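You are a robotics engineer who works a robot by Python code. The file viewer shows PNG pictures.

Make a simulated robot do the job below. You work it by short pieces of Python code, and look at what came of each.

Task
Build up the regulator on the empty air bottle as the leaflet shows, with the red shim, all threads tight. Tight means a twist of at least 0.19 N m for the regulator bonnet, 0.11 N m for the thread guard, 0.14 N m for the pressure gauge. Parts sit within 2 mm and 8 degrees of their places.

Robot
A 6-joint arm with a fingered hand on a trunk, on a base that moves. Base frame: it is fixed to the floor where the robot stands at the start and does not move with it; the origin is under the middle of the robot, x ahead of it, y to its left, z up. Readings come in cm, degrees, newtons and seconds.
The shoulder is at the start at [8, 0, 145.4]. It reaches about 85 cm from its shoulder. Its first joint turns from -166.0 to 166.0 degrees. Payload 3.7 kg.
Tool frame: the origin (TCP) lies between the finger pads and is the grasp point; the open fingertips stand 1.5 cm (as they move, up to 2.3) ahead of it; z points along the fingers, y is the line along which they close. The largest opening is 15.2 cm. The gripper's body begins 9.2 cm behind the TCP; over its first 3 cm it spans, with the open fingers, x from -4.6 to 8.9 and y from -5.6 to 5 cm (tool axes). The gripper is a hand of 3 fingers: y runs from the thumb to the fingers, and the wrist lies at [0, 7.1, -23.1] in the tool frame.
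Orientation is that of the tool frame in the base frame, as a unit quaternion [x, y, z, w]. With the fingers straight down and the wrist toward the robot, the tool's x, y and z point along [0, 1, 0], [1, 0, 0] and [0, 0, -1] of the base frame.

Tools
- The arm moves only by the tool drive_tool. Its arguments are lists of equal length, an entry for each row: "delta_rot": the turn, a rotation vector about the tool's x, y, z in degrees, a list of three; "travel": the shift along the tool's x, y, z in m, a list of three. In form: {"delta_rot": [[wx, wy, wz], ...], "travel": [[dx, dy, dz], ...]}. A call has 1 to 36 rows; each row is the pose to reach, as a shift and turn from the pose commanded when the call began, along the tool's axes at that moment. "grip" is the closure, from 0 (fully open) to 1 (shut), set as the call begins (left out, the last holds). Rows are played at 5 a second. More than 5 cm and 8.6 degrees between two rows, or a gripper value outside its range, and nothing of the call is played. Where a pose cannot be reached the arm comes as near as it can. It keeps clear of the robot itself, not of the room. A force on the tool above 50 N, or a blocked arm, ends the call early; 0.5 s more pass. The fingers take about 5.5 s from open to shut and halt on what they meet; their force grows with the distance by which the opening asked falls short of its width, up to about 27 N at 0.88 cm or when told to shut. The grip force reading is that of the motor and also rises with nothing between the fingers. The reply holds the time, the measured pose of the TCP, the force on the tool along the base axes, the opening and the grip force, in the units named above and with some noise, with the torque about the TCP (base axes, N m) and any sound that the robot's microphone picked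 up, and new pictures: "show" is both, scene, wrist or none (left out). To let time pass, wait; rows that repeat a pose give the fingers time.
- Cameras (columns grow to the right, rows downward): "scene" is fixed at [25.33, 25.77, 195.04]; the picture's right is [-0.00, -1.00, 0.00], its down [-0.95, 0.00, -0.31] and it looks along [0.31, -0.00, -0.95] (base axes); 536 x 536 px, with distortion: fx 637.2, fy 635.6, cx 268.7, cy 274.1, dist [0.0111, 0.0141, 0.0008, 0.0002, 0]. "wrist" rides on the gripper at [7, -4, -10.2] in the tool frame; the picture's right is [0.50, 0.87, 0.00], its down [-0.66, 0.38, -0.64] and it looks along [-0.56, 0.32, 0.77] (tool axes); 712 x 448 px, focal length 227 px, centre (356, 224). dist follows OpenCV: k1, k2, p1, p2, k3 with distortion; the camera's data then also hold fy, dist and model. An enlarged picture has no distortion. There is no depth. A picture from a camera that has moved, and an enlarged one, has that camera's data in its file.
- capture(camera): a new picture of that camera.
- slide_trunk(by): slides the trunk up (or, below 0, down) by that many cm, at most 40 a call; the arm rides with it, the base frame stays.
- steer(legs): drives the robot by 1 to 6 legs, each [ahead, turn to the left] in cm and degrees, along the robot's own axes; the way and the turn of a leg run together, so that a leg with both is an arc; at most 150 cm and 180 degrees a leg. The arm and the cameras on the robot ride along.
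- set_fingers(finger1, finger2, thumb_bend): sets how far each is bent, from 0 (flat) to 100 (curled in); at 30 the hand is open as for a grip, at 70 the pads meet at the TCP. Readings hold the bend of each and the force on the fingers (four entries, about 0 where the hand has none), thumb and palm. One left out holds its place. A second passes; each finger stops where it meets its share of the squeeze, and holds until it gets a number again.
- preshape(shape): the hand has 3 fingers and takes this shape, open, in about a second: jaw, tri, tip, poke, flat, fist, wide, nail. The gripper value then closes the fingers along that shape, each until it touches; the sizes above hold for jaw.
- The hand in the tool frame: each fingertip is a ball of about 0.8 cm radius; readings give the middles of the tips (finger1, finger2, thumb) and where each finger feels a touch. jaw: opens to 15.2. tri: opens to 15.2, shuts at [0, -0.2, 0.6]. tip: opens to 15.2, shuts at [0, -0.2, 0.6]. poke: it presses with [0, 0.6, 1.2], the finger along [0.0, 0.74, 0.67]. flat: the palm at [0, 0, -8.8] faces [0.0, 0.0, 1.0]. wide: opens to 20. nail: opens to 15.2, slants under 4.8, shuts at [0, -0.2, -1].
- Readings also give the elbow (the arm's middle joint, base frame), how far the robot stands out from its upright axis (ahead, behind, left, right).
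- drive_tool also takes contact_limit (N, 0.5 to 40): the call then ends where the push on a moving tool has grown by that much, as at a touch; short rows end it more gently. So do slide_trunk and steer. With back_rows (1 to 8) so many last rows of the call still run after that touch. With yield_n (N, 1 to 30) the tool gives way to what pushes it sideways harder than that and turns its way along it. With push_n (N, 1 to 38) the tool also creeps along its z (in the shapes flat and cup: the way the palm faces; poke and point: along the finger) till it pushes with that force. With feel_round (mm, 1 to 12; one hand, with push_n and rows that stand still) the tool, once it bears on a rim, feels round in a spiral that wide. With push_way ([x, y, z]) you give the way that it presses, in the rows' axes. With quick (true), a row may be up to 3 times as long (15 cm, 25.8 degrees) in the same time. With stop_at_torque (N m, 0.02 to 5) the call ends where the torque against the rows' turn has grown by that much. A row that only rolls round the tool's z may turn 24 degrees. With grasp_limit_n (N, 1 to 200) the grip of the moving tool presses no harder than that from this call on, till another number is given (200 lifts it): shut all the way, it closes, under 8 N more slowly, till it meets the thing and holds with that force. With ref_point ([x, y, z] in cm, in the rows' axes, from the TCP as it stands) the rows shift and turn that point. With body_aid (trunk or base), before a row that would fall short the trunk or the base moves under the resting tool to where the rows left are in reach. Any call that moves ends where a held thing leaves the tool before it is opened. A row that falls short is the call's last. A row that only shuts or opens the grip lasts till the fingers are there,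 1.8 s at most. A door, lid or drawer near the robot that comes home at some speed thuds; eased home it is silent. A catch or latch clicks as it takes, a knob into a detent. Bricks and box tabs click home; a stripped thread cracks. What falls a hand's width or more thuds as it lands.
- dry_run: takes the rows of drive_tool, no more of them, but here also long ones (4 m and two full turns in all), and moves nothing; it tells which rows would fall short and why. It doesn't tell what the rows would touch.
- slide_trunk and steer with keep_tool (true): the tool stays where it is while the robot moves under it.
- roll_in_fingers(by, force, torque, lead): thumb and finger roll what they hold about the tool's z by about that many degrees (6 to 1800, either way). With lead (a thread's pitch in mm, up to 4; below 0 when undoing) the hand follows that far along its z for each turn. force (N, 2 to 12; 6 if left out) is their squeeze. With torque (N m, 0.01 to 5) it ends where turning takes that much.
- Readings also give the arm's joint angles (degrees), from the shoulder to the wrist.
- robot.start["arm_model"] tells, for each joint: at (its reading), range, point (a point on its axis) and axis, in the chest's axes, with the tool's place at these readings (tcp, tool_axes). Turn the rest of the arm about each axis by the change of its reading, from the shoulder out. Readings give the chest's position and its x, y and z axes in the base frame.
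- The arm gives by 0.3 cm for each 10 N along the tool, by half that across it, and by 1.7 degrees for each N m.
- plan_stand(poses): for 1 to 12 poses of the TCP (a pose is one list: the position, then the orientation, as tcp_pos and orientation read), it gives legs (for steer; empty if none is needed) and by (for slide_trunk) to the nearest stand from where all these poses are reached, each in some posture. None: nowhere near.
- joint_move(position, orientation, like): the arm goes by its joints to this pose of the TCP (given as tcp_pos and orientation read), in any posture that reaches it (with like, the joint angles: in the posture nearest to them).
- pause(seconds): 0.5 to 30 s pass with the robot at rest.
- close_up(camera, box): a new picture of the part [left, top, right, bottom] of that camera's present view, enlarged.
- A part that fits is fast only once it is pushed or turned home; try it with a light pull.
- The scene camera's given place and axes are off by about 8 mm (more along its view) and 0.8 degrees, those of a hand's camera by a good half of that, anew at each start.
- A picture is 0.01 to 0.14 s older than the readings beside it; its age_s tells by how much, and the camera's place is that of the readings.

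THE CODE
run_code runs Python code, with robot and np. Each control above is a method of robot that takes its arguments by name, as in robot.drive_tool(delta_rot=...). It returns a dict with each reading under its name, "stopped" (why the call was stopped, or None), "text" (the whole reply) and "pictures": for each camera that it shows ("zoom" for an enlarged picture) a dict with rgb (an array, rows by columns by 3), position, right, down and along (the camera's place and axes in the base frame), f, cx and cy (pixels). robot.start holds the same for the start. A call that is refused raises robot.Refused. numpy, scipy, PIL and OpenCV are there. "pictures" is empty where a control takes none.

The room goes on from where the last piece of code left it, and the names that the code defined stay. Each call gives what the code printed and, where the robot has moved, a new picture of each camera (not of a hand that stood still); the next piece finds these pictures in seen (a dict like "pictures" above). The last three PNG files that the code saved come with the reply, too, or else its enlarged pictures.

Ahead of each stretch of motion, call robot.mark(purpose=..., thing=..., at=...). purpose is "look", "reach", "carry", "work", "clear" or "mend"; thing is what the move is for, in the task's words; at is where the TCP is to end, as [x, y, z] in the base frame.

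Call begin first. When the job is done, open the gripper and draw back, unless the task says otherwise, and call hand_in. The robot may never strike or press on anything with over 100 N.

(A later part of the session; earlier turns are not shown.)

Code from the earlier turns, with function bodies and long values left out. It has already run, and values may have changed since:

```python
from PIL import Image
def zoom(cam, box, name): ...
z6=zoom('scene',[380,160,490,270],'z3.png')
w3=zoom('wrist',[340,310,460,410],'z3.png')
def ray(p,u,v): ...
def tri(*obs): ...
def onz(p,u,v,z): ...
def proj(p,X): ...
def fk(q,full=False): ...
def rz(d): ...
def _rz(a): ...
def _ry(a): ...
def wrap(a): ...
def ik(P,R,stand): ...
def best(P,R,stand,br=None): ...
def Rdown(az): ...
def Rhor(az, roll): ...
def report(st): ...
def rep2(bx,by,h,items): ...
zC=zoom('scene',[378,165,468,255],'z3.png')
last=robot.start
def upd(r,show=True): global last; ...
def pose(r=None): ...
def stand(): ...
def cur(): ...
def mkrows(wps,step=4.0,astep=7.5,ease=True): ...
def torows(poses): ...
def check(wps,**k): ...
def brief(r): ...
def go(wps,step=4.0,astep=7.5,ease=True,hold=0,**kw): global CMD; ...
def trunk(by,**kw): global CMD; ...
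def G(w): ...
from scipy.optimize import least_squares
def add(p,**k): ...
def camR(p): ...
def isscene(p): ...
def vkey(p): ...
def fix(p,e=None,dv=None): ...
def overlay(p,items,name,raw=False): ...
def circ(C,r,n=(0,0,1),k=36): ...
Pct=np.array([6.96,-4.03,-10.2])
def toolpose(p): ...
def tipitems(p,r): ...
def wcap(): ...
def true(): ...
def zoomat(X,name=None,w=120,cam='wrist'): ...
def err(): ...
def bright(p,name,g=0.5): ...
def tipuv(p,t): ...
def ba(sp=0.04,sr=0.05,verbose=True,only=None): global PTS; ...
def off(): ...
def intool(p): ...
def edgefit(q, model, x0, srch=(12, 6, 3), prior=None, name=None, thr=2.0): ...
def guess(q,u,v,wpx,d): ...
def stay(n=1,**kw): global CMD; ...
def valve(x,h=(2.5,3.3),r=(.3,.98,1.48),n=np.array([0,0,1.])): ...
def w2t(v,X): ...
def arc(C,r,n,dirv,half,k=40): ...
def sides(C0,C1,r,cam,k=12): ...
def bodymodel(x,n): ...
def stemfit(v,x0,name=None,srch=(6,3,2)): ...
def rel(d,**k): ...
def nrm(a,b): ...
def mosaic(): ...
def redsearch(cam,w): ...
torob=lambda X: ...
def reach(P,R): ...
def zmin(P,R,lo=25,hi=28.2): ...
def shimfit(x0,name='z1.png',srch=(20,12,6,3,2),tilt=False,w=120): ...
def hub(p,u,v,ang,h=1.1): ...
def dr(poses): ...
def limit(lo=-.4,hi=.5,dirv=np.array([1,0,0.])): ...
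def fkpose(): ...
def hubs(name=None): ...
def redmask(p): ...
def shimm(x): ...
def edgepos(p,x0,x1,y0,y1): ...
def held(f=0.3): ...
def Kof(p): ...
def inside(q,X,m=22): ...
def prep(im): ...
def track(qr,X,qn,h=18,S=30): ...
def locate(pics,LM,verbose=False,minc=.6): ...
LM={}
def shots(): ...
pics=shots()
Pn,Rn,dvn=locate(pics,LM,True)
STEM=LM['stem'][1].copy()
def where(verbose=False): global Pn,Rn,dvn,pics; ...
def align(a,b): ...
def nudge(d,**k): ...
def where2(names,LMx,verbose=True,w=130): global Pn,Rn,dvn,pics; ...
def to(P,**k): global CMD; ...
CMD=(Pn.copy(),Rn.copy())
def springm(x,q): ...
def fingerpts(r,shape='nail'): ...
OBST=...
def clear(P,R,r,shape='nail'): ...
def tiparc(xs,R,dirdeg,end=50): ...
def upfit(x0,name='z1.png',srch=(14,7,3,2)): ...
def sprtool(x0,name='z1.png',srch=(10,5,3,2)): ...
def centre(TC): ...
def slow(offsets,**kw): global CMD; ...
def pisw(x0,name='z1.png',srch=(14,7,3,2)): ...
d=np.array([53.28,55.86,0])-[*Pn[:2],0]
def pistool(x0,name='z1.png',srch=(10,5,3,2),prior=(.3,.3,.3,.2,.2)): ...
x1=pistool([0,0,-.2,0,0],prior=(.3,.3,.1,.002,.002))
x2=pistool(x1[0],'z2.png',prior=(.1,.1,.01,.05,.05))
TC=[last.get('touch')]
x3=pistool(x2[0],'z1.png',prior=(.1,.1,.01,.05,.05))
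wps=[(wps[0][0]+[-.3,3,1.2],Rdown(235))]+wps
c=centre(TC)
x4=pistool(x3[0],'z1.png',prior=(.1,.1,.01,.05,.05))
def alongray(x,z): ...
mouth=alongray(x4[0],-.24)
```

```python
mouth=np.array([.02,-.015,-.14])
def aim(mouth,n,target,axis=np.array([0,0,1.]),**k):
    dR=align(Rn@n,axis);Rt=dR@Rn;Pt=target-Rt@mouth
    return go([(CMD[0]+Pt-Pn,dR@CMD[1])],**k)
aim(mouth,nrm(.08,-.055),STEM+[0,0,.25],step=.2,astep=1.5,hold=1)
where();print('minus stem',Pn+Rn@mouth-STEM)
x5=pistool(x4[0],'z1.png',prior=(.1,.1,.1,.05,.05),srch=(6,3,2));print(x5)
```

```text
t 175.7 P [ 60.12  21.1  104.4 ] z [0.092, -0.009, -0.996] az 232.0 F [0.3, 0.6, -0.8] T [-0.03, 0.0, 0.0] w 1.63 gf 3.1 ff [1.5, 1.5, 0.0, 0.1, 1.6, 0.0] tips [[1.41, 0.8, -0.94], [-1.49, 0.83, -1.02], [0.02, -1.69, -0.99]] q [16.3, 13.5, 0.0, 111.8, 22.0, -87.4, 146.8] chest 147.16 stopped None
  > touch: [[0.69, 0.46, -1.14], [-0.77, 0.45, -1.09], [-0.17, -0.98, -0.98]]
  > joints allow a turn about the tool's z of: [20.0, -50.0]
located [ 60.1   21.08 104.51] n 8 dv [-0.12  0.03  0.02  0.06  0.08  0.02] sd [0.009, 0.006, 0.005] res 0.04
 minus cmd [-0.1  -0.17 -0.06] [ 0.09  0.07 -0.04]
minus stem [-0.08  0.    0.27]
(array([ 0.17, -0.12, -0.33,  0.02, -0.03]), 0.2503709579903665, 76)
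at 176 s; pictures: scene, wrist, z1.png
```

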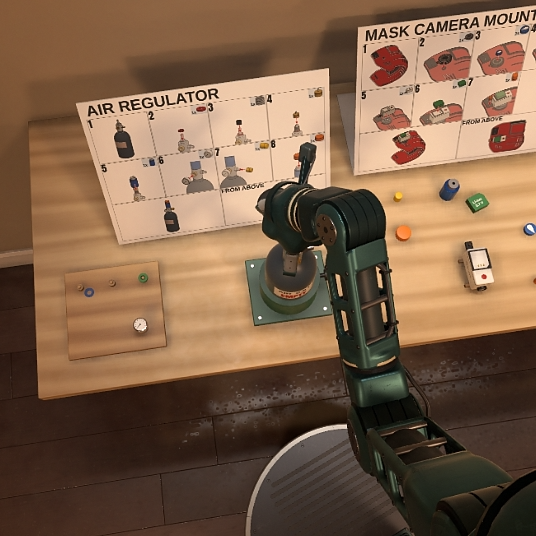

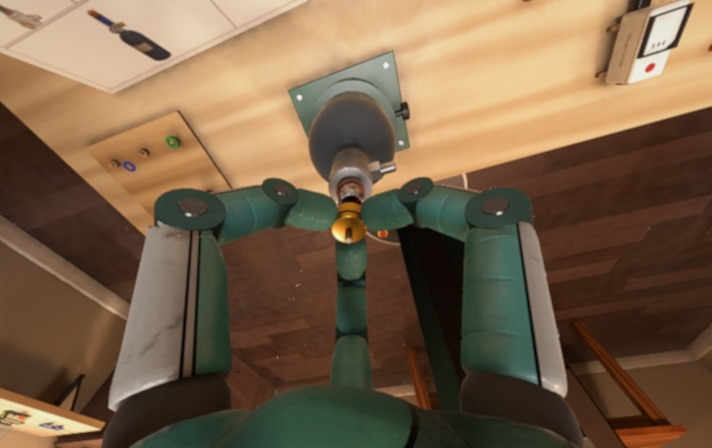

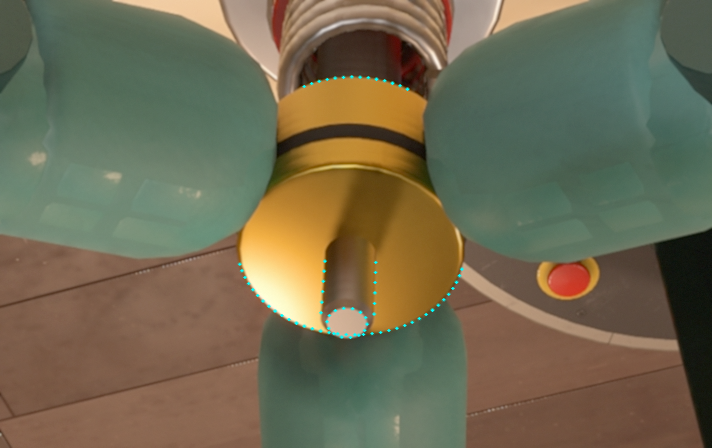

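```python
mouth=np.array([.035,-.045,-.15])
aim(mouth,nrm(.03,-.03),STEM+[0,0,.06],step=.1,astep=1.2,ease=False,hold=1)
where()
x6=pistool(x5[0],'z1.png',prior=(.1,.1,.1,.05,.05),srch=(6,3,2));print(x6)
mouth=x6[0][:3]+[-.135,.075,.18];print(mouth,'minus stem',Pn+Rn@mouth-STEM,'axis',Rn@nrm(*x6[0][3:]))
```

```text
t 176.6 P [ 60.3   21.26 104.16] z [0.05, 0.004, -0.999] az 231.9 F [-1.1, -0.3, 0.3] T [-0.02, 0.0, 0.0] w 1.63 gf 2.9 ff [1.4, 1.5, 0.0, 0.0, 1.6, 0.1] tips [[1.41, 0.8, -0.94], [-1.49, 0.83, -1.02], [0.02, -1.69, -0.99]] q [17.1, 14.9, 0.0, 109.5, 23.4, -88.7, 147.4] chest 147.16 stopped None
  > touch: [[0.74, 0.48, -1.08], [-0.83, 0.34, -1.13], [-0.15, -1.0, -0.97]]
  > joints allow a turn about the tool's z of: [20.0, -50.0]
located [ 60.2   21.11 104.24] n 8 dv [-0.07 -0.06  0.01 -0.05 -0.09 -0.02] sd [0.009, 0.005, 0.005] res 0.09
 minus cmd [-0.04 -0.14 -0.11] [-0.   -0.42 -0.01]
(array([ 0.18, -0.12, -0.33,  0.02, -0.03]), 0.24969522029586388, 76)
[ 0.04 -0.04 -0.15] minus stem [0.06 0.03 0.01] axis [-0.01  0.01  1.  ]
at 177 s; pictures: scene, wrist, z1.png
```

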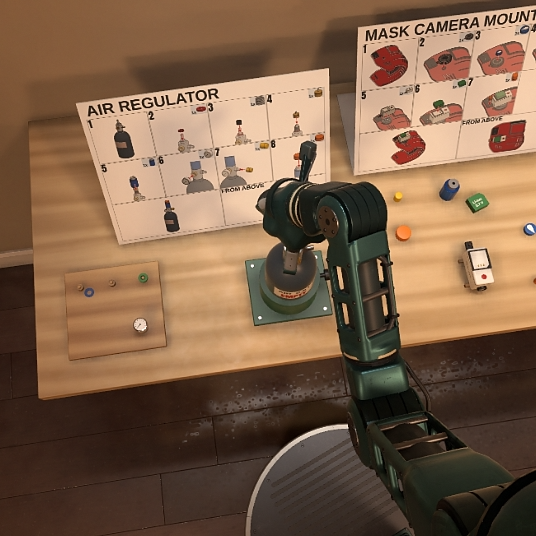

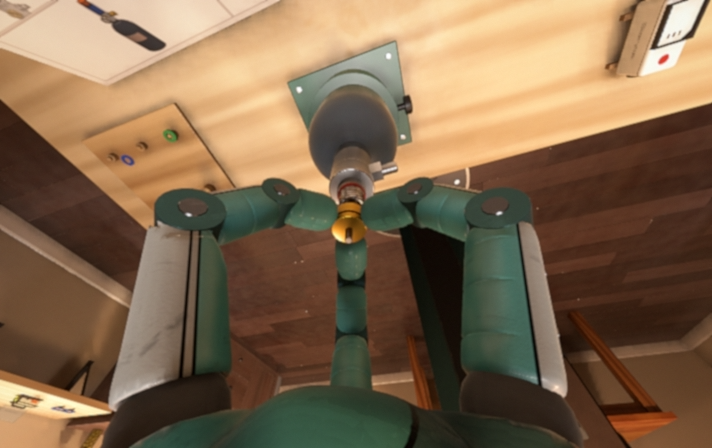

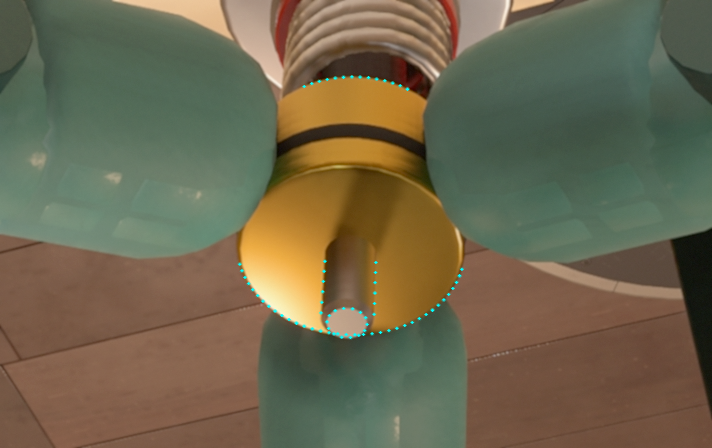

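```python
slow([[-.05,-.05,-z] for z in (0,.06,.12,.18,.24,.3)],contact_limit=1.6)
where()
x7=pistool(x6[0],'z1.png',prior=(.1,.1,.1,.05,.05),srch=(8,4,2));print(x7)
mouth=x7[0][:3]+[-.135,.075,.18];print(mouth,'minus stem',Pn+Rn@mouth-STEM,'axis',Rn@nrm(*x7[0][3:]))
```

```text
t 178.2 P [ 60.14  20.95 104.06] z [0.05, 0.004, -0.999] az 231.9 F [-0.2, 0.4, -0.2] T [-0.01, -0.01, -0.02] w 1.61 gf 2.8 ff [1.4, 1.5, 0.0, 0.0, 1.6, 0.1] tips [[1.41, 0.8, -0.94], [-1.33, 0.75, -0.98], [0.02, -1.69, -0.99]] q [17.3, 14.7, 0.0, 109.5, 23.5, -88.5, 147.2] chest 147.16 stopped None
  > touch: [[0.67, 0.49, -1.08], [-0.76, 0.4, -1.11], [0.07, -1.02, -1.0]]
  > joints allow a turn about the tool's z of: [20.0, -50.0]
located [ 60.14  21.   104.09] n 8 dv [-0.03 -0.13 -0.14  0.08 -0.05  0.06] sd [0.009, 0.005, 0.005] res 0.07
 minus cmd [-0.05 -0.2   0.05] [ 0.03 -0.43 -0.01]
(array([ 0.18, -0.12, -0.33,  0.02, -0.03]), 0.24462390422353475, 76)
[ 0.04 -0.04 -0.15] minus stem [ 0.01 -0.08 -0.13] axis [-0.01  0.01  1.  ]
at 178 s; pictures: scene, wrist, z1.png
```

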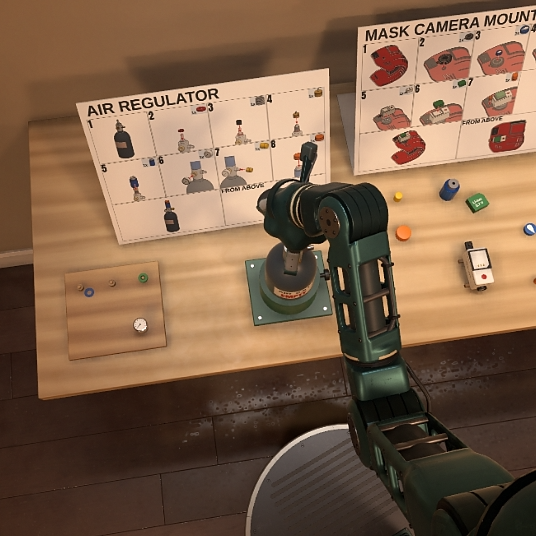

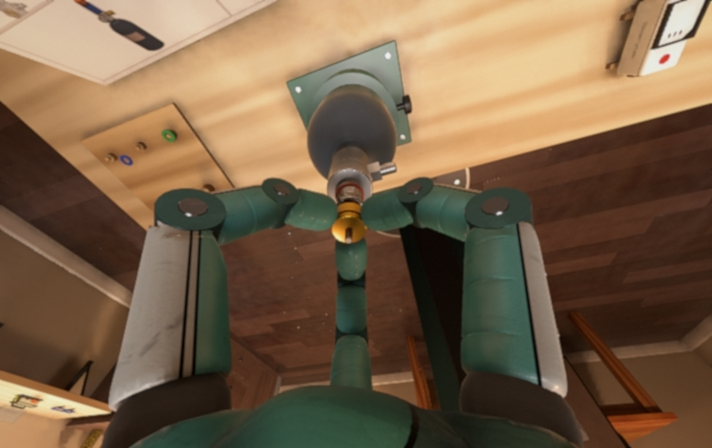

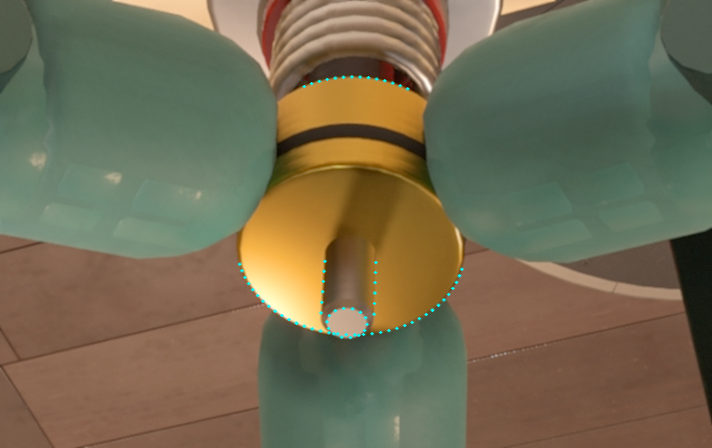

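```python
slow([[0,.04,-z] for z in (.06,.13,.2,.28,.36,.44,.52,.58)],contact_limit=1.8)
where()
x8=pistool(x7[0],'z1.png',prior=(.1,.1,.1,.05,.05),srch=(8,4,2));print(x8)
mouth=x8[0][:3]+[-.135,.075,.18];print(mouth,'minus stem',Pn+Rn@mouth-STEM,'axis',Rn@nrm(*x8[0][3:]))
```

```text
t 180.1 P [ 60.29  21.13 103.36] z [0.05, 0.004, -0.999] az 231.9 F [-0.7, 0.5, 0.9] T [-0.01, -0.02, 0.02] w 1.65 gf 3.0 ff [1.3, 1.4, 0.0, 0.0, 1.7, 0.0] tips [[1.41, 0.8, -0.94], [-1.42, 0.81, -1.07], [-0.02, -1.61, -1.04]] q [17.1, 14.3, 0.0, 108.4, 23.5, -87.1, 146.7] chest 147.16 stopped None
  > touch: [[0.79, 0.51, -1.07], [-0.8, 0.43, -1.25], [0.01, -0.97, -1.09]]
  > joints allow a turn about the tool's z of: [20.0, -50.0]
located [ 60.19  21.11 103.43] n 8 dv [ 0.05 -0.08 -0.11  0.15 -0.06 -0.07] sd [0.009, 0.005, 0.005] res 0.07
 minus cmd [ 0.   -0.12 -0.04] [ 0.04 -0.41 -0.02]
(array([ 0.31, -0.14, -0.57,  0.05, -0.05]), 0.6271517556313465, 76)
[ 0.17 -0.07 -0.39] minus stem [ 0.16 -0.03 -0.55] axis [0.02 0.01 1.  ]
at 180 s; pictures: scene, wrist, z1.png
```

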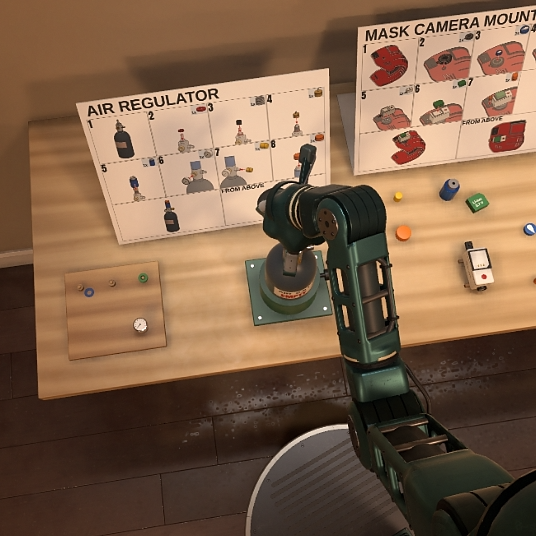

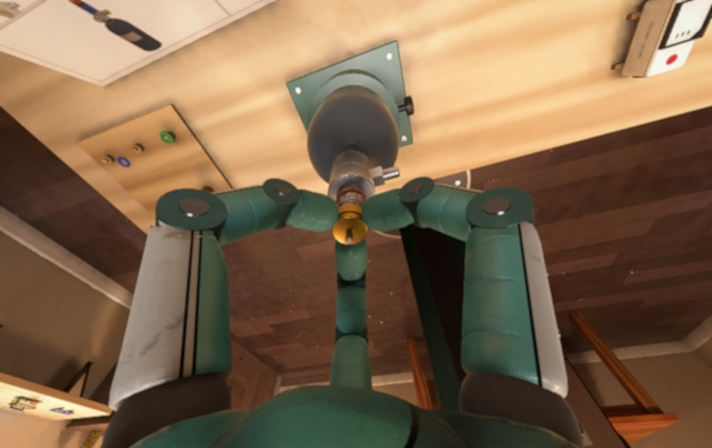

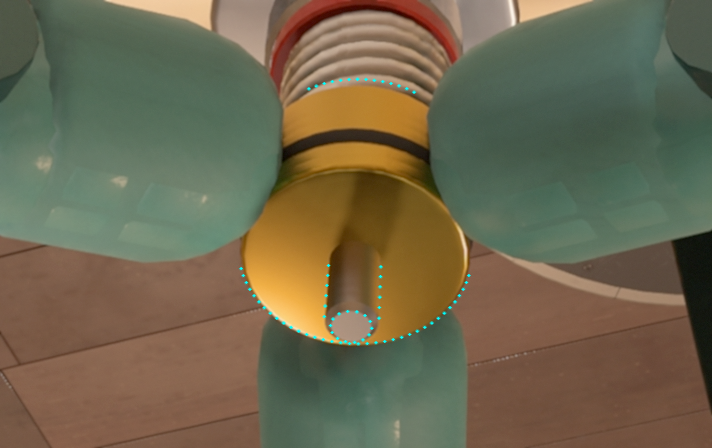

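```python
robot.mark(purpose='clear',thing='piston',at=[60.2,21.1,109])
stay(1,grip=G(3.2))
go([(CMD[0]+[0,0,3],CMD[1]),(np.array([60.6,20.6,109.2]),Rdown(231))],step=2)
where();v=zoomat(STEM+[0,0,-.8],None,110);q=fix(v,None,dvn);d=q['position']-STEM
print(edgefit(q,lambda x:[arc(x+[0,0,1.17],.91,[0,0,1],-d,80,30),arc(x+[0,0,.03],.91,[0,0,1],d,60,24),circ(x+[0,0,2.03],.15,k=12)],STEM-[0,0,.7],srch=(6,3,2),name='z1.png',prior=np.array([.03,.03,.3])))
q=fix(zC);BO=PTS['bon'].copy();d=q['position']-BO
print('bonnet',BO,edgefit(q,lambda x:[circ(BO,x[0]),arc(BO-[0,0,x[1]],x[2],[0,0,1],d,120),arc(BO-[0,0,x[3]],x[2],[0,0,1],d,70)],[1.0,1.0,1.5,4.9],srch=(8,4,2),name='z2.png'))
OR=PTS['org'].copy();d=q['position']-OR
print('orange',OR,edgefit(q,lambda x:[circ(OR,x[0]),arc(OR-[0,0,x[1]],x[0],[0,0,1],d,70)],[1.45,1.4],srch=(6,4,2),name='z3.png'))
print('battery',[tri((fix(z6),*a),(fix(w3),*b)) for a,b in (((456,243),(360,238)),((417,193),(403,235)))])
```

```text
t 181.5 P [ 60.31  21.13 103.35] z [0.05, 0.004, -0.999] az 231.9 F [0.9, -0.1, 1.0] T [0.01, 0.0, 0.02] w 3.15 gf 0.0 ff [0.0, 0.0, 0.0, 0.0, 0.0, 0.0] tips [[2.01, 1.18, -0.98], [-2.14, 1.25, -1.02], [-0.05, -2.53, -1.06]] q [17.1, 14.3, 0.0, 108.4, 23.5, -87.1, 146.7] chest 147.16 stopped None
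  > mean force: [-0.01, -0.11, 0.03]
  > joints allow a turn about the tool's z of: [20.0, -50.0]
t 182.9 P [ 60.77  20.46 109.05] z [-0.002, 0.005, -1.0] az 230.8 F [-0.1, -0.2, 0.2] T [-0.01, 0.0, 0.0] w 3.15 gf 0.2 ff [0.0, 0.0, 0.0, 0.0, 0.1, 0.0] tips [[2.01, 1.18, -0.98], [-2.14, 1.25, -1.02], [-0.05, -2.53, -1.06]] q [18.7, 21.3, 0.0, 112.2, 24.8, -99.6, 152.3] chest 147.16 stopped None
  > joints allow a turn about the tool's z of: [20.0, -40.0]
located [ 60.61  20.38 109.12] n 10 dv [-0.11 -0.04  0.08  0.06 -0.1  -0.04] sd [0.012, 0.007, 0.006] res 0.08
 minus cmd [ 0.01 -0.22 -0.08] [ 0.38  0.01 -0.  ]
(array([ 60.27,  21.08, 103.75]), 0.2853225596633321, 66)
bonnet [ 80.4  -10.74  83.08] (array([1.02, 0.95, 1.48, 5.  ]), 0.4599313937067887, 116)
orange [71.42 -1.29 79.7 ] (array([1.44, 1.3 ]), 0.5018021238513093, 76)
battery [(array([ 75.35, -15.19,  80.93]), [0.5, 0.5]), (array([ 77.9 , -13.68,  80.73]), [0.16, 0.16])]
at 183 s; pictures: scene, wrist, z1.png, z2.png, z3.png
```

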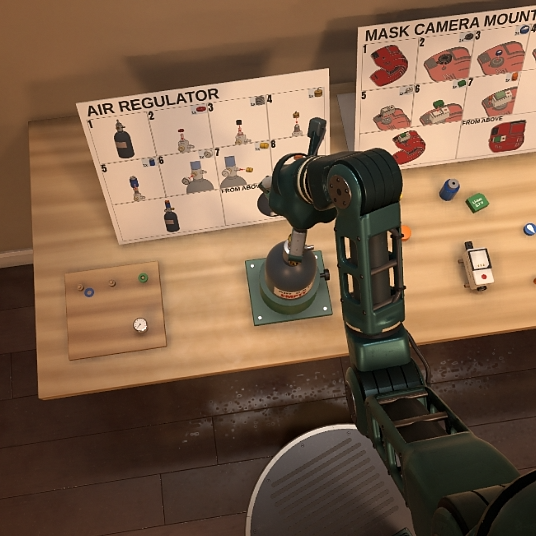

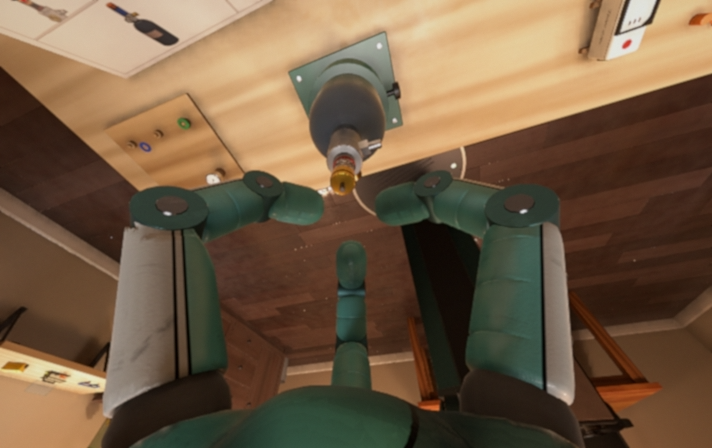

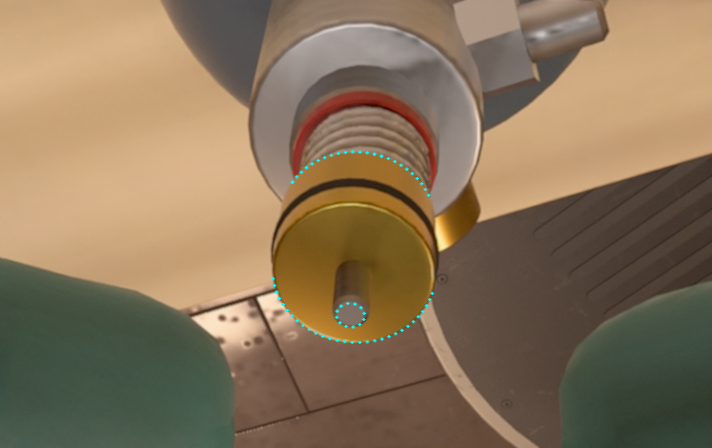

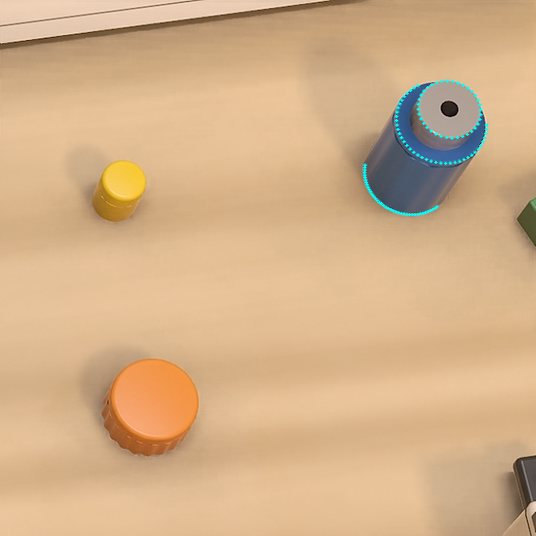

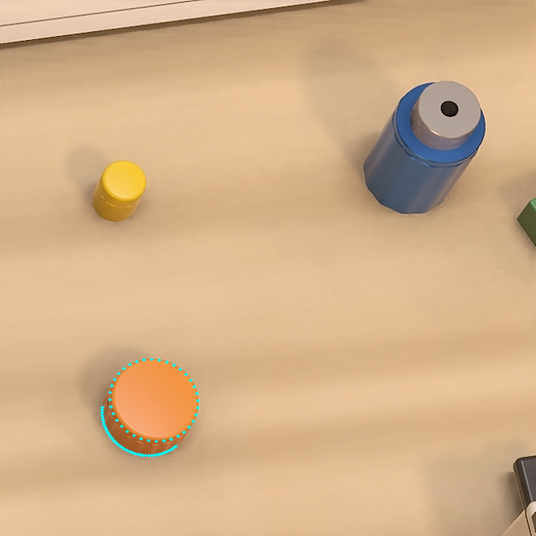

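```python
robot.mark(purpose='reach',thing='regulator bonnet',at=[80.4,-10.7,82])
upd(robot.preshape(shape='tip'),False)
wps=[((BO[0]-.3,BO[1]+.1,116),Rdown(192))];check(wps,step=2)
print(best([*BO[:2],81.8],Rdown(192),(*stand()[:3],118),(1,1)))
assert dr(mkrows(wps,step=2)).startswith('every')
go(wps,step=2,grip=G(4.2),grasp_limit_n=10);err()
b1=zoomat([76,-6,80],'z1.png',150);b1b=zoomat([60.2,20,79],'z2.png',160);b1c=zoomat([60.2,20.5,100],'z3.png',130)
```

```text
21 rows; margins [14, 14, 14, 14, 14, 15, 15, 16, 17, 17, 18, 20, 21, 21, 21, 21, 21, 22, 22, 22, 22]
every row is in reach
fingertips at the last pose, as now bent (base frame): [[77.4, -18.8, 115.1], [74.5, -4.7, 115.1], [88.2, -9.2, 115.2]]
(np.float64(26.16775132967922), array([ 50.39,  57.76,   0.  ,  44.43,  21.68, -68.32, 145.83]), (1, 1))
t 188.3 P [ 79.86 -11.07 115.66] z [-0.002, 0.004, -1.0] az 191.4 F [0.0, 0.5, 0.2] T [-0.01, -0.07, 0.01] w 4.14 gf 0.1 ff [0.1, 0.0, 0.1, 0.0, 0.0, 0.0] tips [[2.51, 1.44, 0.61], [-2.46, 1.42, 0.63], [-0.02, -2.96, 0.7]] q [50.7, 58.9, 0.0, 52.6, 20.7, -77.1, 149.5] chest 147.16 stopped None
  > joints allow a turn about the tool's z of: [20.0, -30.0]
true [ 79.81 -10.94 115.79] z [-0.0014, 0.0052, -1.0] ('minus cmd', array([-0.28, -0.3 , -0.21]), array([ 0.3 ,  0.08, -0.27]))
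at 188 s; pictures: scene, wrist, z1.png, z2.png, z3.png
```

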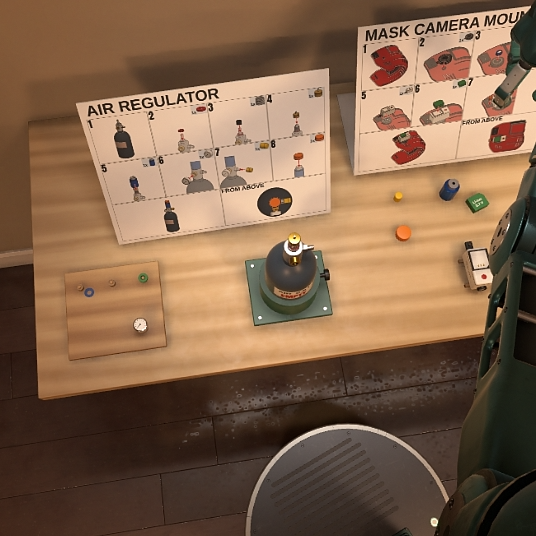

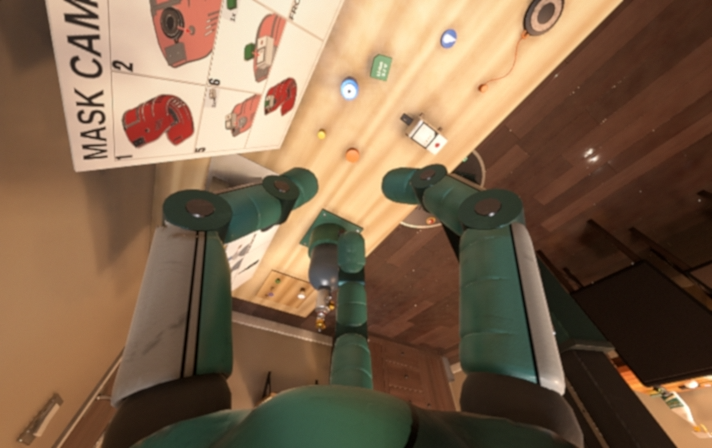

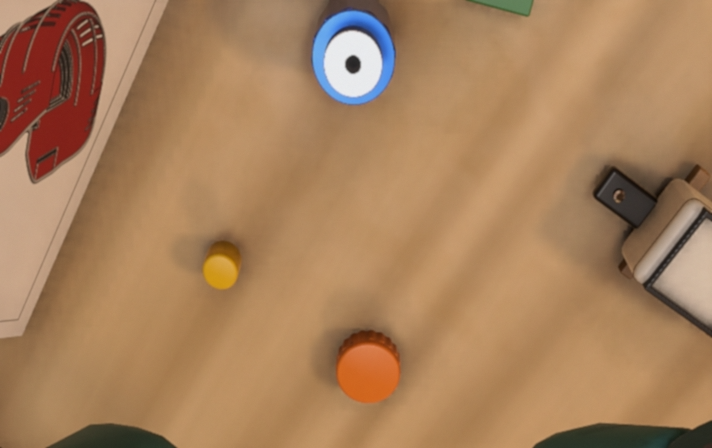

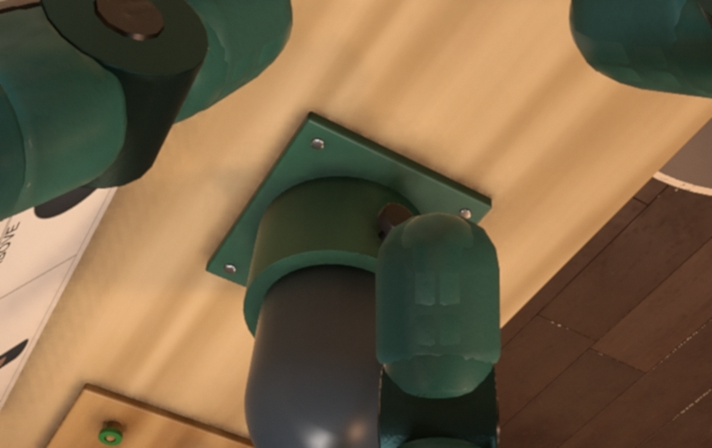

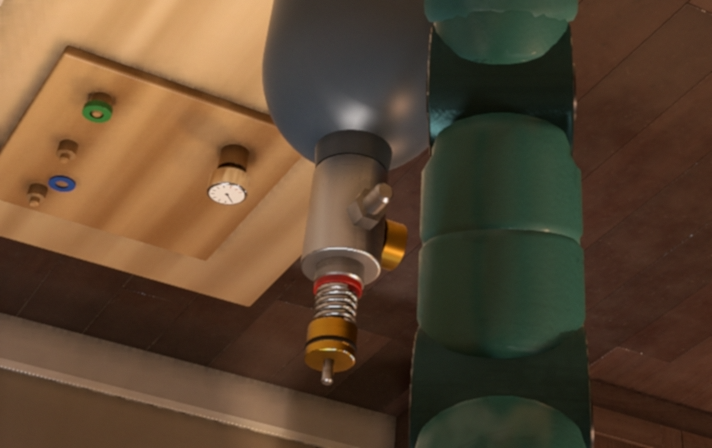

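```python
b1d=zoomat([78,-14,80],None,120)
def pnp(obs):
    f=lambda d:np.r_[np.ravel([(proj(fix(p,None,d),X)-uv)/.8 for p,X,uv in obs]),d/[.08,.08,.08,.1,.1,.1]]
    s=least_squares(f,np.zeros(6));print('pnp',s.x,s.fun[:-6]*.8);return s.x
dvb1=pnp([(b1b,PTS['sfr'],(318,144)),(b1b,PTS['snr'],(465,214)),(b1b,PTS['sfl'],(231,268.5)),(b1c,PTS['gauge'],(227,193.5)),(b1c,PTS['blue'],(62,183.5))])
trunk(-29);err()
b2=zoomat(BO+[-.8,-1.6,-1],'z1.png',170);b2b=zoomat([75,-1,79.5],'z2.png',150);Image.fromarray(b1d['rgb']).save('z3.png')
qb1=fix(b1,None,dvb1);qz=fix(zC)
for n,a,b in (('bon',(353,64),(449.5,108.5)),('org',(368,373),(155,399)),('yel',(221,271),(124,179.5))): print(n,tri((qb1,*a),(qz,*b)))
```

```text
pnp [ 0.    0.02 -0.04 -0.12 -0.07  0.17] [-0.53  0.12  0.15  0.03 -1.26  0.38  0.93 -0.3   0.65 -0.35]
t 192.1 P [ 79.84 -10.91  86.79] z [-0.0, 0.003, -1.0] az 191.4 F [0.0, -0.2, -0.9] T [0.03, 0.0, 0.0] w 4.14 gf 0.0 ff [0.0, 0.1, 0.1, 0.0, 0.0, 0.0] tips [[2.51, 1.44, 0.61], [-2.46, 1.42, 0.63], [-0.02, -2.96, 0.7]] q [50.6, 58.7, 0.0, 52.8, 20.6, -77.0, 149.5] chest 118.36 stopped None
true [ 79.88 -10.93  86.93] z [-0.0001, 0.002, -1.0] ('minus cmd', array([-0.22, -0.3 , -0.07]), array([ 0.11,  0.01, -0.38]))
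bon (array([ 80.38, -10.76,  83.12]), [0.02, 0.02])
org (array([71.51, -1.39, 79.52]), [0.01, 0.01])
yel (array([79.22, -0.75, 79.81]), [0.06, 0.06])
at 192 s; pictures: scene, wrist, z1.png, z2.png, z3.png
```

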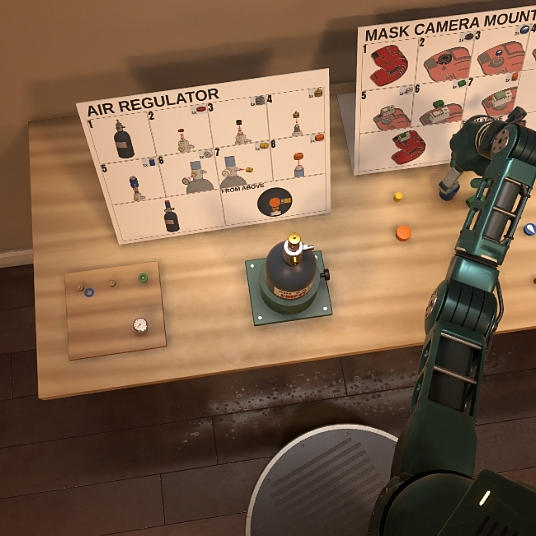

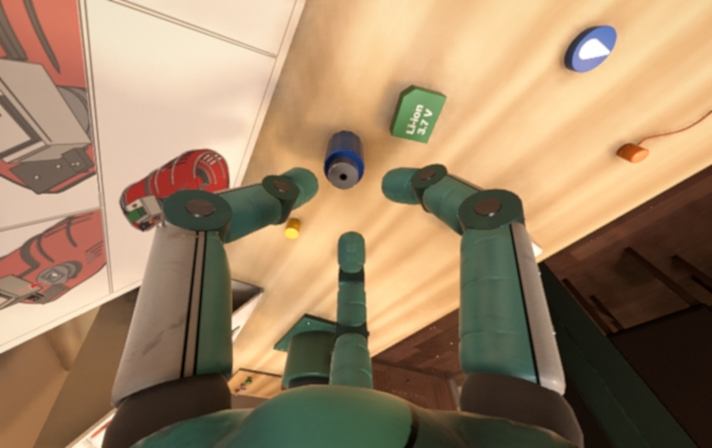

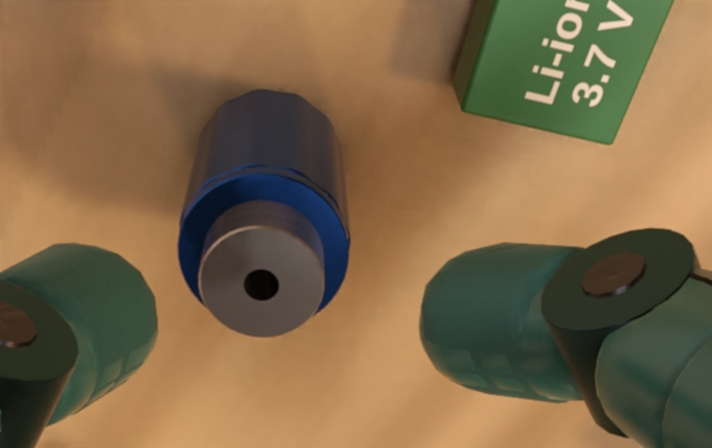

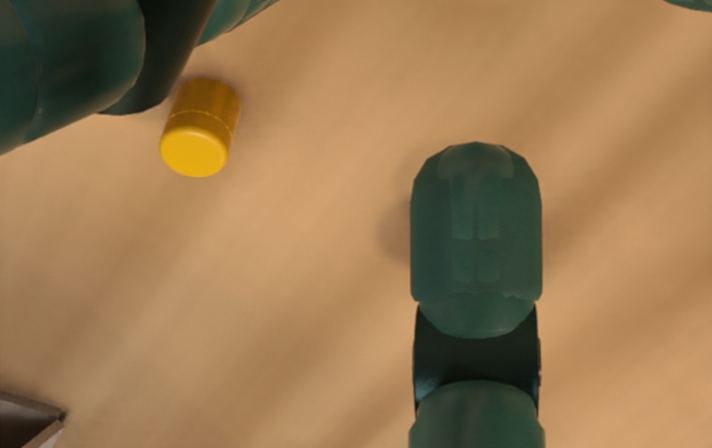

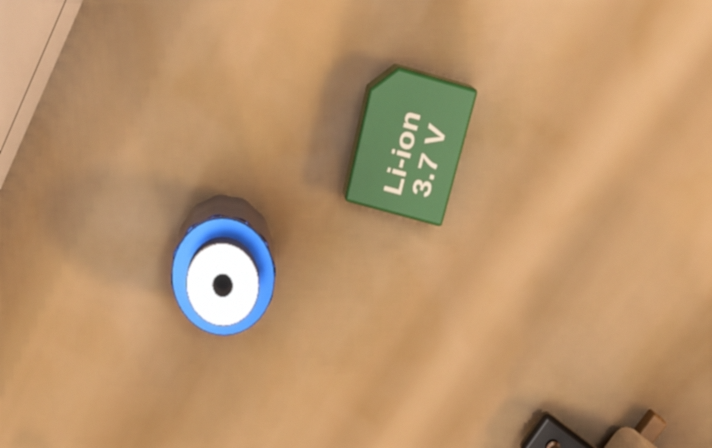

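```python
BO=np.array([80.38,-10.76,83.12]);OR=np.array([71.51,-1.39,79.52]);YE=np.array([79.22,-.75,79.85])
bat=tri((fix(b1d,None,dvb1),350,203),(fix(z6),429,191));print('battery corner',bat)
dvb2=pnp([(b2,BO,(261.5,284.5)),(b2b,YE,(194,153)),(b2,bat[0],(462,111))])
def setpose(p,dv):
    global Pn,Rn,dvn
    q=fix(p,None,dv);qt=intool(p);Rn=camR(q)@camR(qt).T;Pn=q['position']-Rn@qt['position'];dvn=dv;print('at',Pn)
setpose(b2,dvb2)
q=fix(b2,None,dvb2);d=q['position']-BO
print(edgefit(q,lambda x:[circ(BO,x[0]),arc(BO-[0,0,x[1]],x[2],[0,0,1],d,120),arc(BO-[0,0,x[3]],x[2],[0,0,1],d,70),circ(BO,x[4],k=20)],[1.0,1.0,1.5,5,.28],srch=(6,4,2),name='z2.png'))
OBST['bat']=(bat[0],0.0);OBST['bat2']=(bat[0]+[-.6,-2,0],1.8)
print(clear(np.array([*BO[:2],81.7]),Rn,2.9,'tip'))
if min(clear(np.array([*BO[:2],81.7]),Rn,2.9,'tip').values())>.1:
    d=np.array([*(BO-Pn)[:2],0])
    slow([d*f+[0,0,z-Pn[2]] for f,z in ((.5,86.4),(1,85.6),(1,85),(1,84.5),(1,84),(1,83.5),(1,83),(1,82.5),(1,82.1),(1,81.85),(1,81.7))],contact_limit=3)
    err()
    def bontool(x0,name='z1.png',srch=(12,6,3,2),prior=(.3,.3,.3,.2,.2)):
        P,R=true();v=zoomat(P+R@[0,0,.2],None,170);q=intool(v)
        def m(x):
            n=nrm(*x[3:]);return [arc(x[:3]-n*.04,1.0,n,-Pct,100,40),circ(x[:3],.28,n,20),arc(x[:3]-n*1.0,1.48,n,Pct,95,40),arc(x[:3]-n*5,1.48,n,Pct,45,24)]
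        return edgefit(q,m,x0,srch=srch,name=name,prior=np.array(prior))
    y1=bontool([0,0,-1.42,0,0],prior=(.3,.3,.1,.003,.003));print(y1)
```

```text
battery corner (array([ 78.57, -14.37,  79.81]), [0.04, 0.04])
pnp [-0.11  0.07  0.09 -0.21  0.33 -0.4 ] [-3.59 -2.18 -0.39 -1.45  4.34  3.87]
at [ 79.75 -10.87  87.03]
(array([1.02, 0.88, 1.5 , 4.86, 0.27]), 0.9952476815675445, 130)
{'gauge': np.float64(58.39), 'green': np.float64(56.01), 'piston': np.float64(65.31), 'pin': np.float64(66.03), 'redpeg': np.float64(62.17), 'bat': np.float64(0.85), 'bat2': np.float64(0.99)}
t 194.9 P [ 80.5  -10.72  81.45] z [-0.0, 0.003, -1.0] az 191.4 F [0.4, 0.7, 0.1] T [0.0, -0.01, -0.02] w 4.14 gf 0.1 ff [0.0, 0.0, 0.1, 0.0, 0.0, 0.1] tips [[2.51, 1.44, 0.61], [-2.46, 1.42, 0.63], [-0.02, -2.96, 0.7]] q [50.3, 58.2, 0.0, 41.9, 21.8, -66.3, 145.5] chest 118.36 stopped None
  > joints allow a turn about the tool's z of: [20.0, -20.0]
true [ 80.48 -10.87  81.51] z [-0.0025, 0.0004, -1.0] ('minus cmd', array([-0.25, -0.34, -0.16]), array([ 0.02,  0.14, -0.31]))
(array([-0.02,  0.05, -1.63, -0.  ,  0.  ]), 0.4932487060762959, 124)
at 195 s; pictures: scene, wrist, z2.png, z1.png
```

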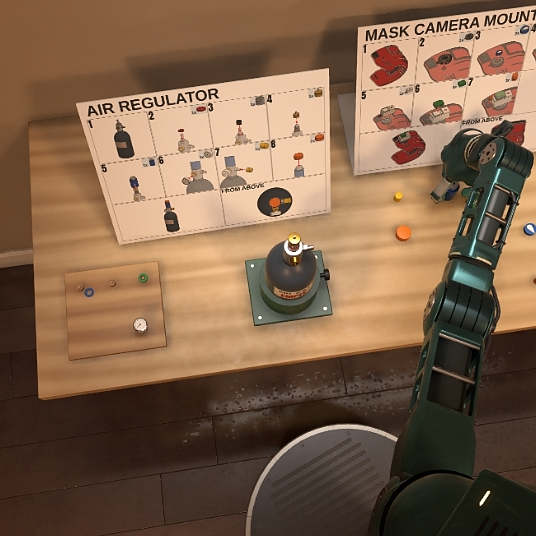

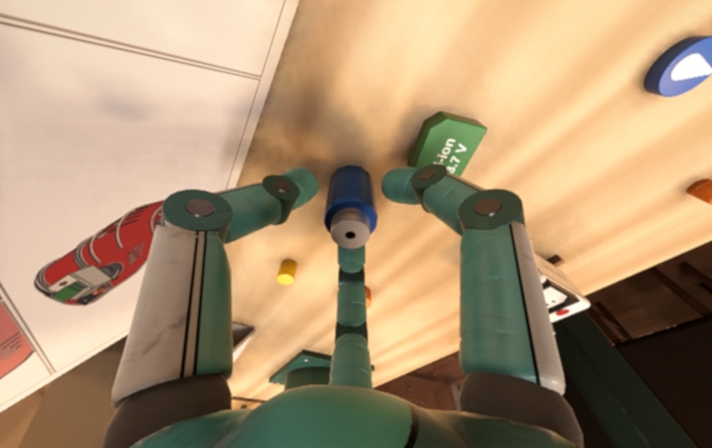

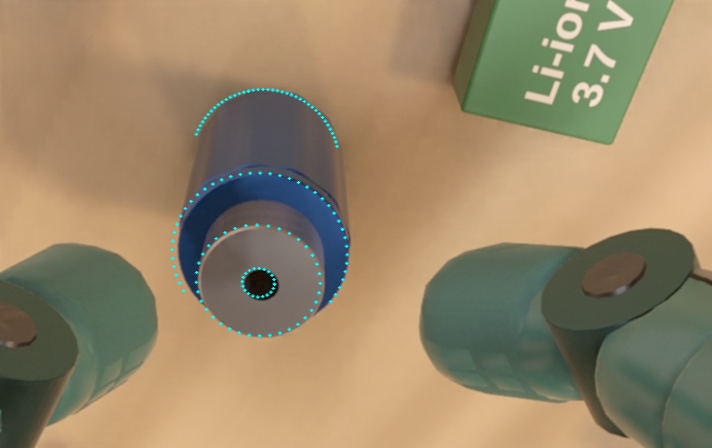

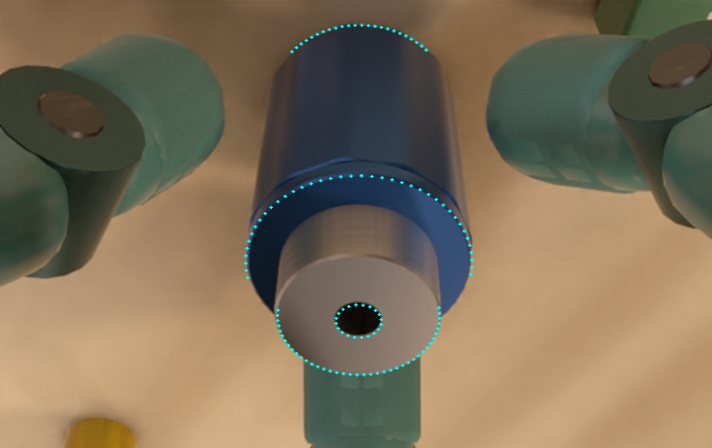

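```python
yz=zoomat(YE-[0,0,.8],None,100)
stay(3,grip=G(2.5),grasp_limit_n=6)
robot.mark(purpose='carry',thing='regulator bonnet',at=[60.2,21.1,105])
nudge([0,0,.8],step=.27,hold=1);TC=[last.get('touch')]
y2=bontool(y1[0],prior=(.1,.1,.03,.05,.05),srch=(8,4,2));print(y2,centre(TC))
```

```text
t 196.3 P [ 80.5  -10.73  81.46] z [-0.0, 0.003, -1.0] az 191.4 F [-0.3, -0.3, -0.4] T [-0.01, -0.04, -0.03] w 2.84 gf 4.6 ff [2.6, 3.0, 0.1, 0.0, 3.2, 0.0] tips [[1.78, 1.02, 0.49], [-1.84, 1.17, 0.63], [0.03, -1.97, 0.61]] q [50.4, 58.2, 0.0, 41.9, 21.8, -66.3, 145.5] chest 118.36 stopped None
  > mean force: [0.16, -0.05, 0.1]
  > touch: [[1.25, 0.75, 0.57], [-1.36, 0.81, 0.6], [-0.19, -1.28, 0.64]]
  > joints allow a turn about the tool's z of: [20.0, -20.0]
t 197.6 P [ 80.6  -10.69  82.12] z [-0.0, 0.003, -1.0] az 191.4 F [-0.5, 0.6, -0.9] T [0.03, -0.07, 0.01] w 2.68 gf 6.2 ff [4.0, 4.5, 0.0, 0.1, 4.1, 0.0] tips [[1.78, 1.02, 0.49], [-1.84, 1.17, 0.63], [0.03, -1.97, 0.61]] q [50.3, 58.3, 0.0, 43.4, 21.5, -67.8, 146.2] chest 118.36 stopped None
  > touch: [[1.2, 0.78, 0.61], [-1.35, 0.83, 0.54], [-0.04, -1.43, 0.56]]
  > joints allow a turn about the tool's z of: [20.0, -20.0]
(array([ 0.02,  0.03, -1.63, -0.  ,  0.  ]), 0.4020885801899551, 124) (array([-0.09,  0.05]), np.float64(1.4816454440685882), array([0.61, 0.54, 0.56]))
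at 198 s; pictures: scene, wrist, z1.png
```

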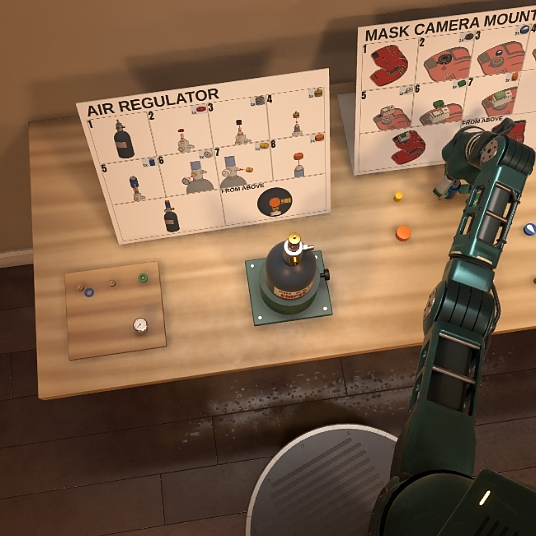

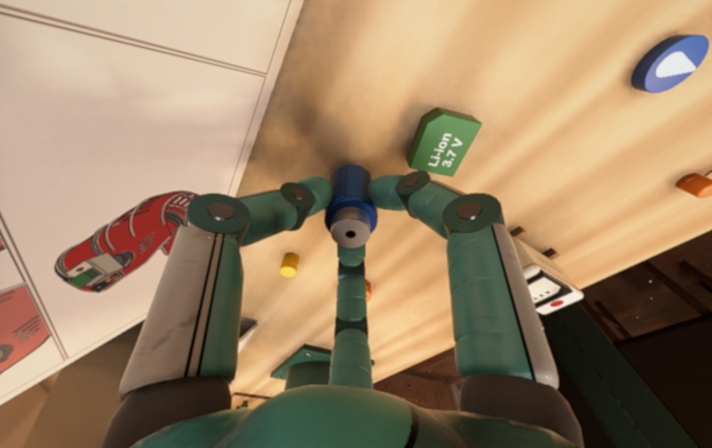

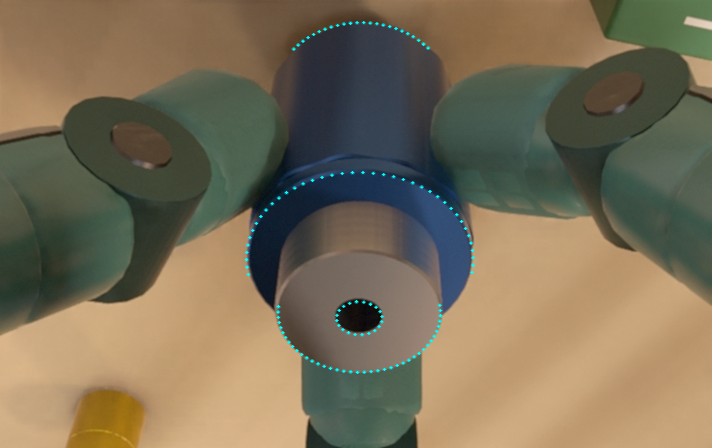

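```python
trunk(29.3);assert held(1);TC.append(last['touch'])
print([(a,int(best(STEM+[0,0,5.3],Rdown(a),stand(),(1,1))[0])) for a in (235,240,245,250,255,260)])
wps=[(STEM+[0.1,.12,5.3],Rdown(248))]
wps=[(wps[0][0]+[1.5,-2.5,.7],Rdown(243))]+wps;check(wps,step=3,astep=6)
assert dr(mkrows(wps,step=3)).startswith('every')
go(wps,step=3,astep=6,hold=1);assert held(1);TC.append(last['touch']);print(centre(TC))
def shots():
    W=fix(wcap());return [zoomat(X,None,w) for X,w in ((PTS['hex0'],130),(np.array([57,53,80.]),180),(np.array([60.3,21,79.]),190),(LM['btn'][1],150)) if inside(W,X,4)]
where(True)
y3=bontool(y2[0],prior=(.1,.1,.03,.05,.05),srch=(8,4,2));print(y3)
nb=nrm(*y3[0][3:]);mouth=y3[0][:3]-5*nb;print(mouth,'minus stem',Pn+Rn@mouth-STEM,'axis',Rn@nb)
```

```text
t 202.0 P [ 80.74 -10.8  111.54] z [-0.0, 0.003, -1.0] az 191.4 F [-0.1, -0.7, -0.3] T [-0.02, -0.03, -0.01] w 2.69 gf 5.1 ff [3.3, 4.5, 0.0, 0.0, 4.4, 0.1] tips [[1.82, 0.92, 0.58], [-1.88, 1.11, 0.52], [0.03, -1.97, 0.61]] q [50.3, 58.6, 0.0, 43.0, 21.6, -67.7, 146.1] chest 147.5 stopped None
  > touch: [[1.17, 0.7, 0.59], [-1.29, 0.76, 0.65], [-0.13, -1.4, 0.59]]
[(235, 13), (240, 12), (245, 10), (250, 8), (255, 6), (260, 4)]
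15 rows; margins [25, 26, 26, 27, 25, 22, 19, 17, 15, 13, 11, 10, 9, 9, 9]
every row is in reach
fingertips at the last pose, as now bent (base frame): [[61.6, 19.4, 108.9], [58.1, 20.7, 109.0], [61.1, 22.9, 108.9]]
t 205.7 P [ 60.55  21.11 109.36] z [-0.004, 0.003, -1.0] az 247.7 F [-0.1, -0.1, -0.5] T [0.02, 0.0, -0.01] w 2.73 gf 5.8 ff [4.1, 4.9, 0.1, 0.0, 5.0, 0.1] tips [[1.82, 0.92, 0.58], [-1.88, 1.11, 0.52], [0.03, -1.97, 0.61]] q [19.9, 23.2, 0.0, 108.6, 34.2, -104.6, 139.6] chest 147.51 stopped None
  > touch: [[1.19, 0.74, 0.66], [-1.27, 0.89, 0.51], [-0.12, -1.33, 0.56]]
  > joints allow a turn about the tool's z of: [40.0, -20.0]
(array([-0.08,  0.06]), np.float64(1.4427486287793525), array([0.62, 0.57, 0.57]))
[('hex0', 0.97, [-0.0, 0.0]), ('sfl', 0.98, [0.4, -0.0]), ('sfr', 0.98, [0.3, 0.1]), ('snr', 0.8, [-0.6, -0.6]), ('gauge', 0.98, [-0.2, 0.2]), ('blue', 0.99, [-0.4, 0.3]), ('peg', 0.98, [0.2, -0.1]), ('red', 0.98, [0.3, -0.1]), ('green', 0.99, [-0.1, 0.0]), ('btn', 0.98, [0.0, 0.1])]
located [ 60.36  20.9  109.35] n 10 dv [-0.08  0.06 -0.06  0.07 -0.14 -0.04] sd [0.012, 0.007, 0.006] res 0.17
 minus cmd [ 0.07 -0.31 -0.33] [ 0.16  0.06 -0.19]
(array([ 0.06,  0.06, -1.68,  0.01,  0.02]), 0.5270449500963009, 122)
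[ 0.02 -0.05  3.32] minus stem [ 0.21 -0.14  1.64] axis [-0.   -0.03  1.  ]
at 206 s; pictures: scene, wrist, z1.png
```

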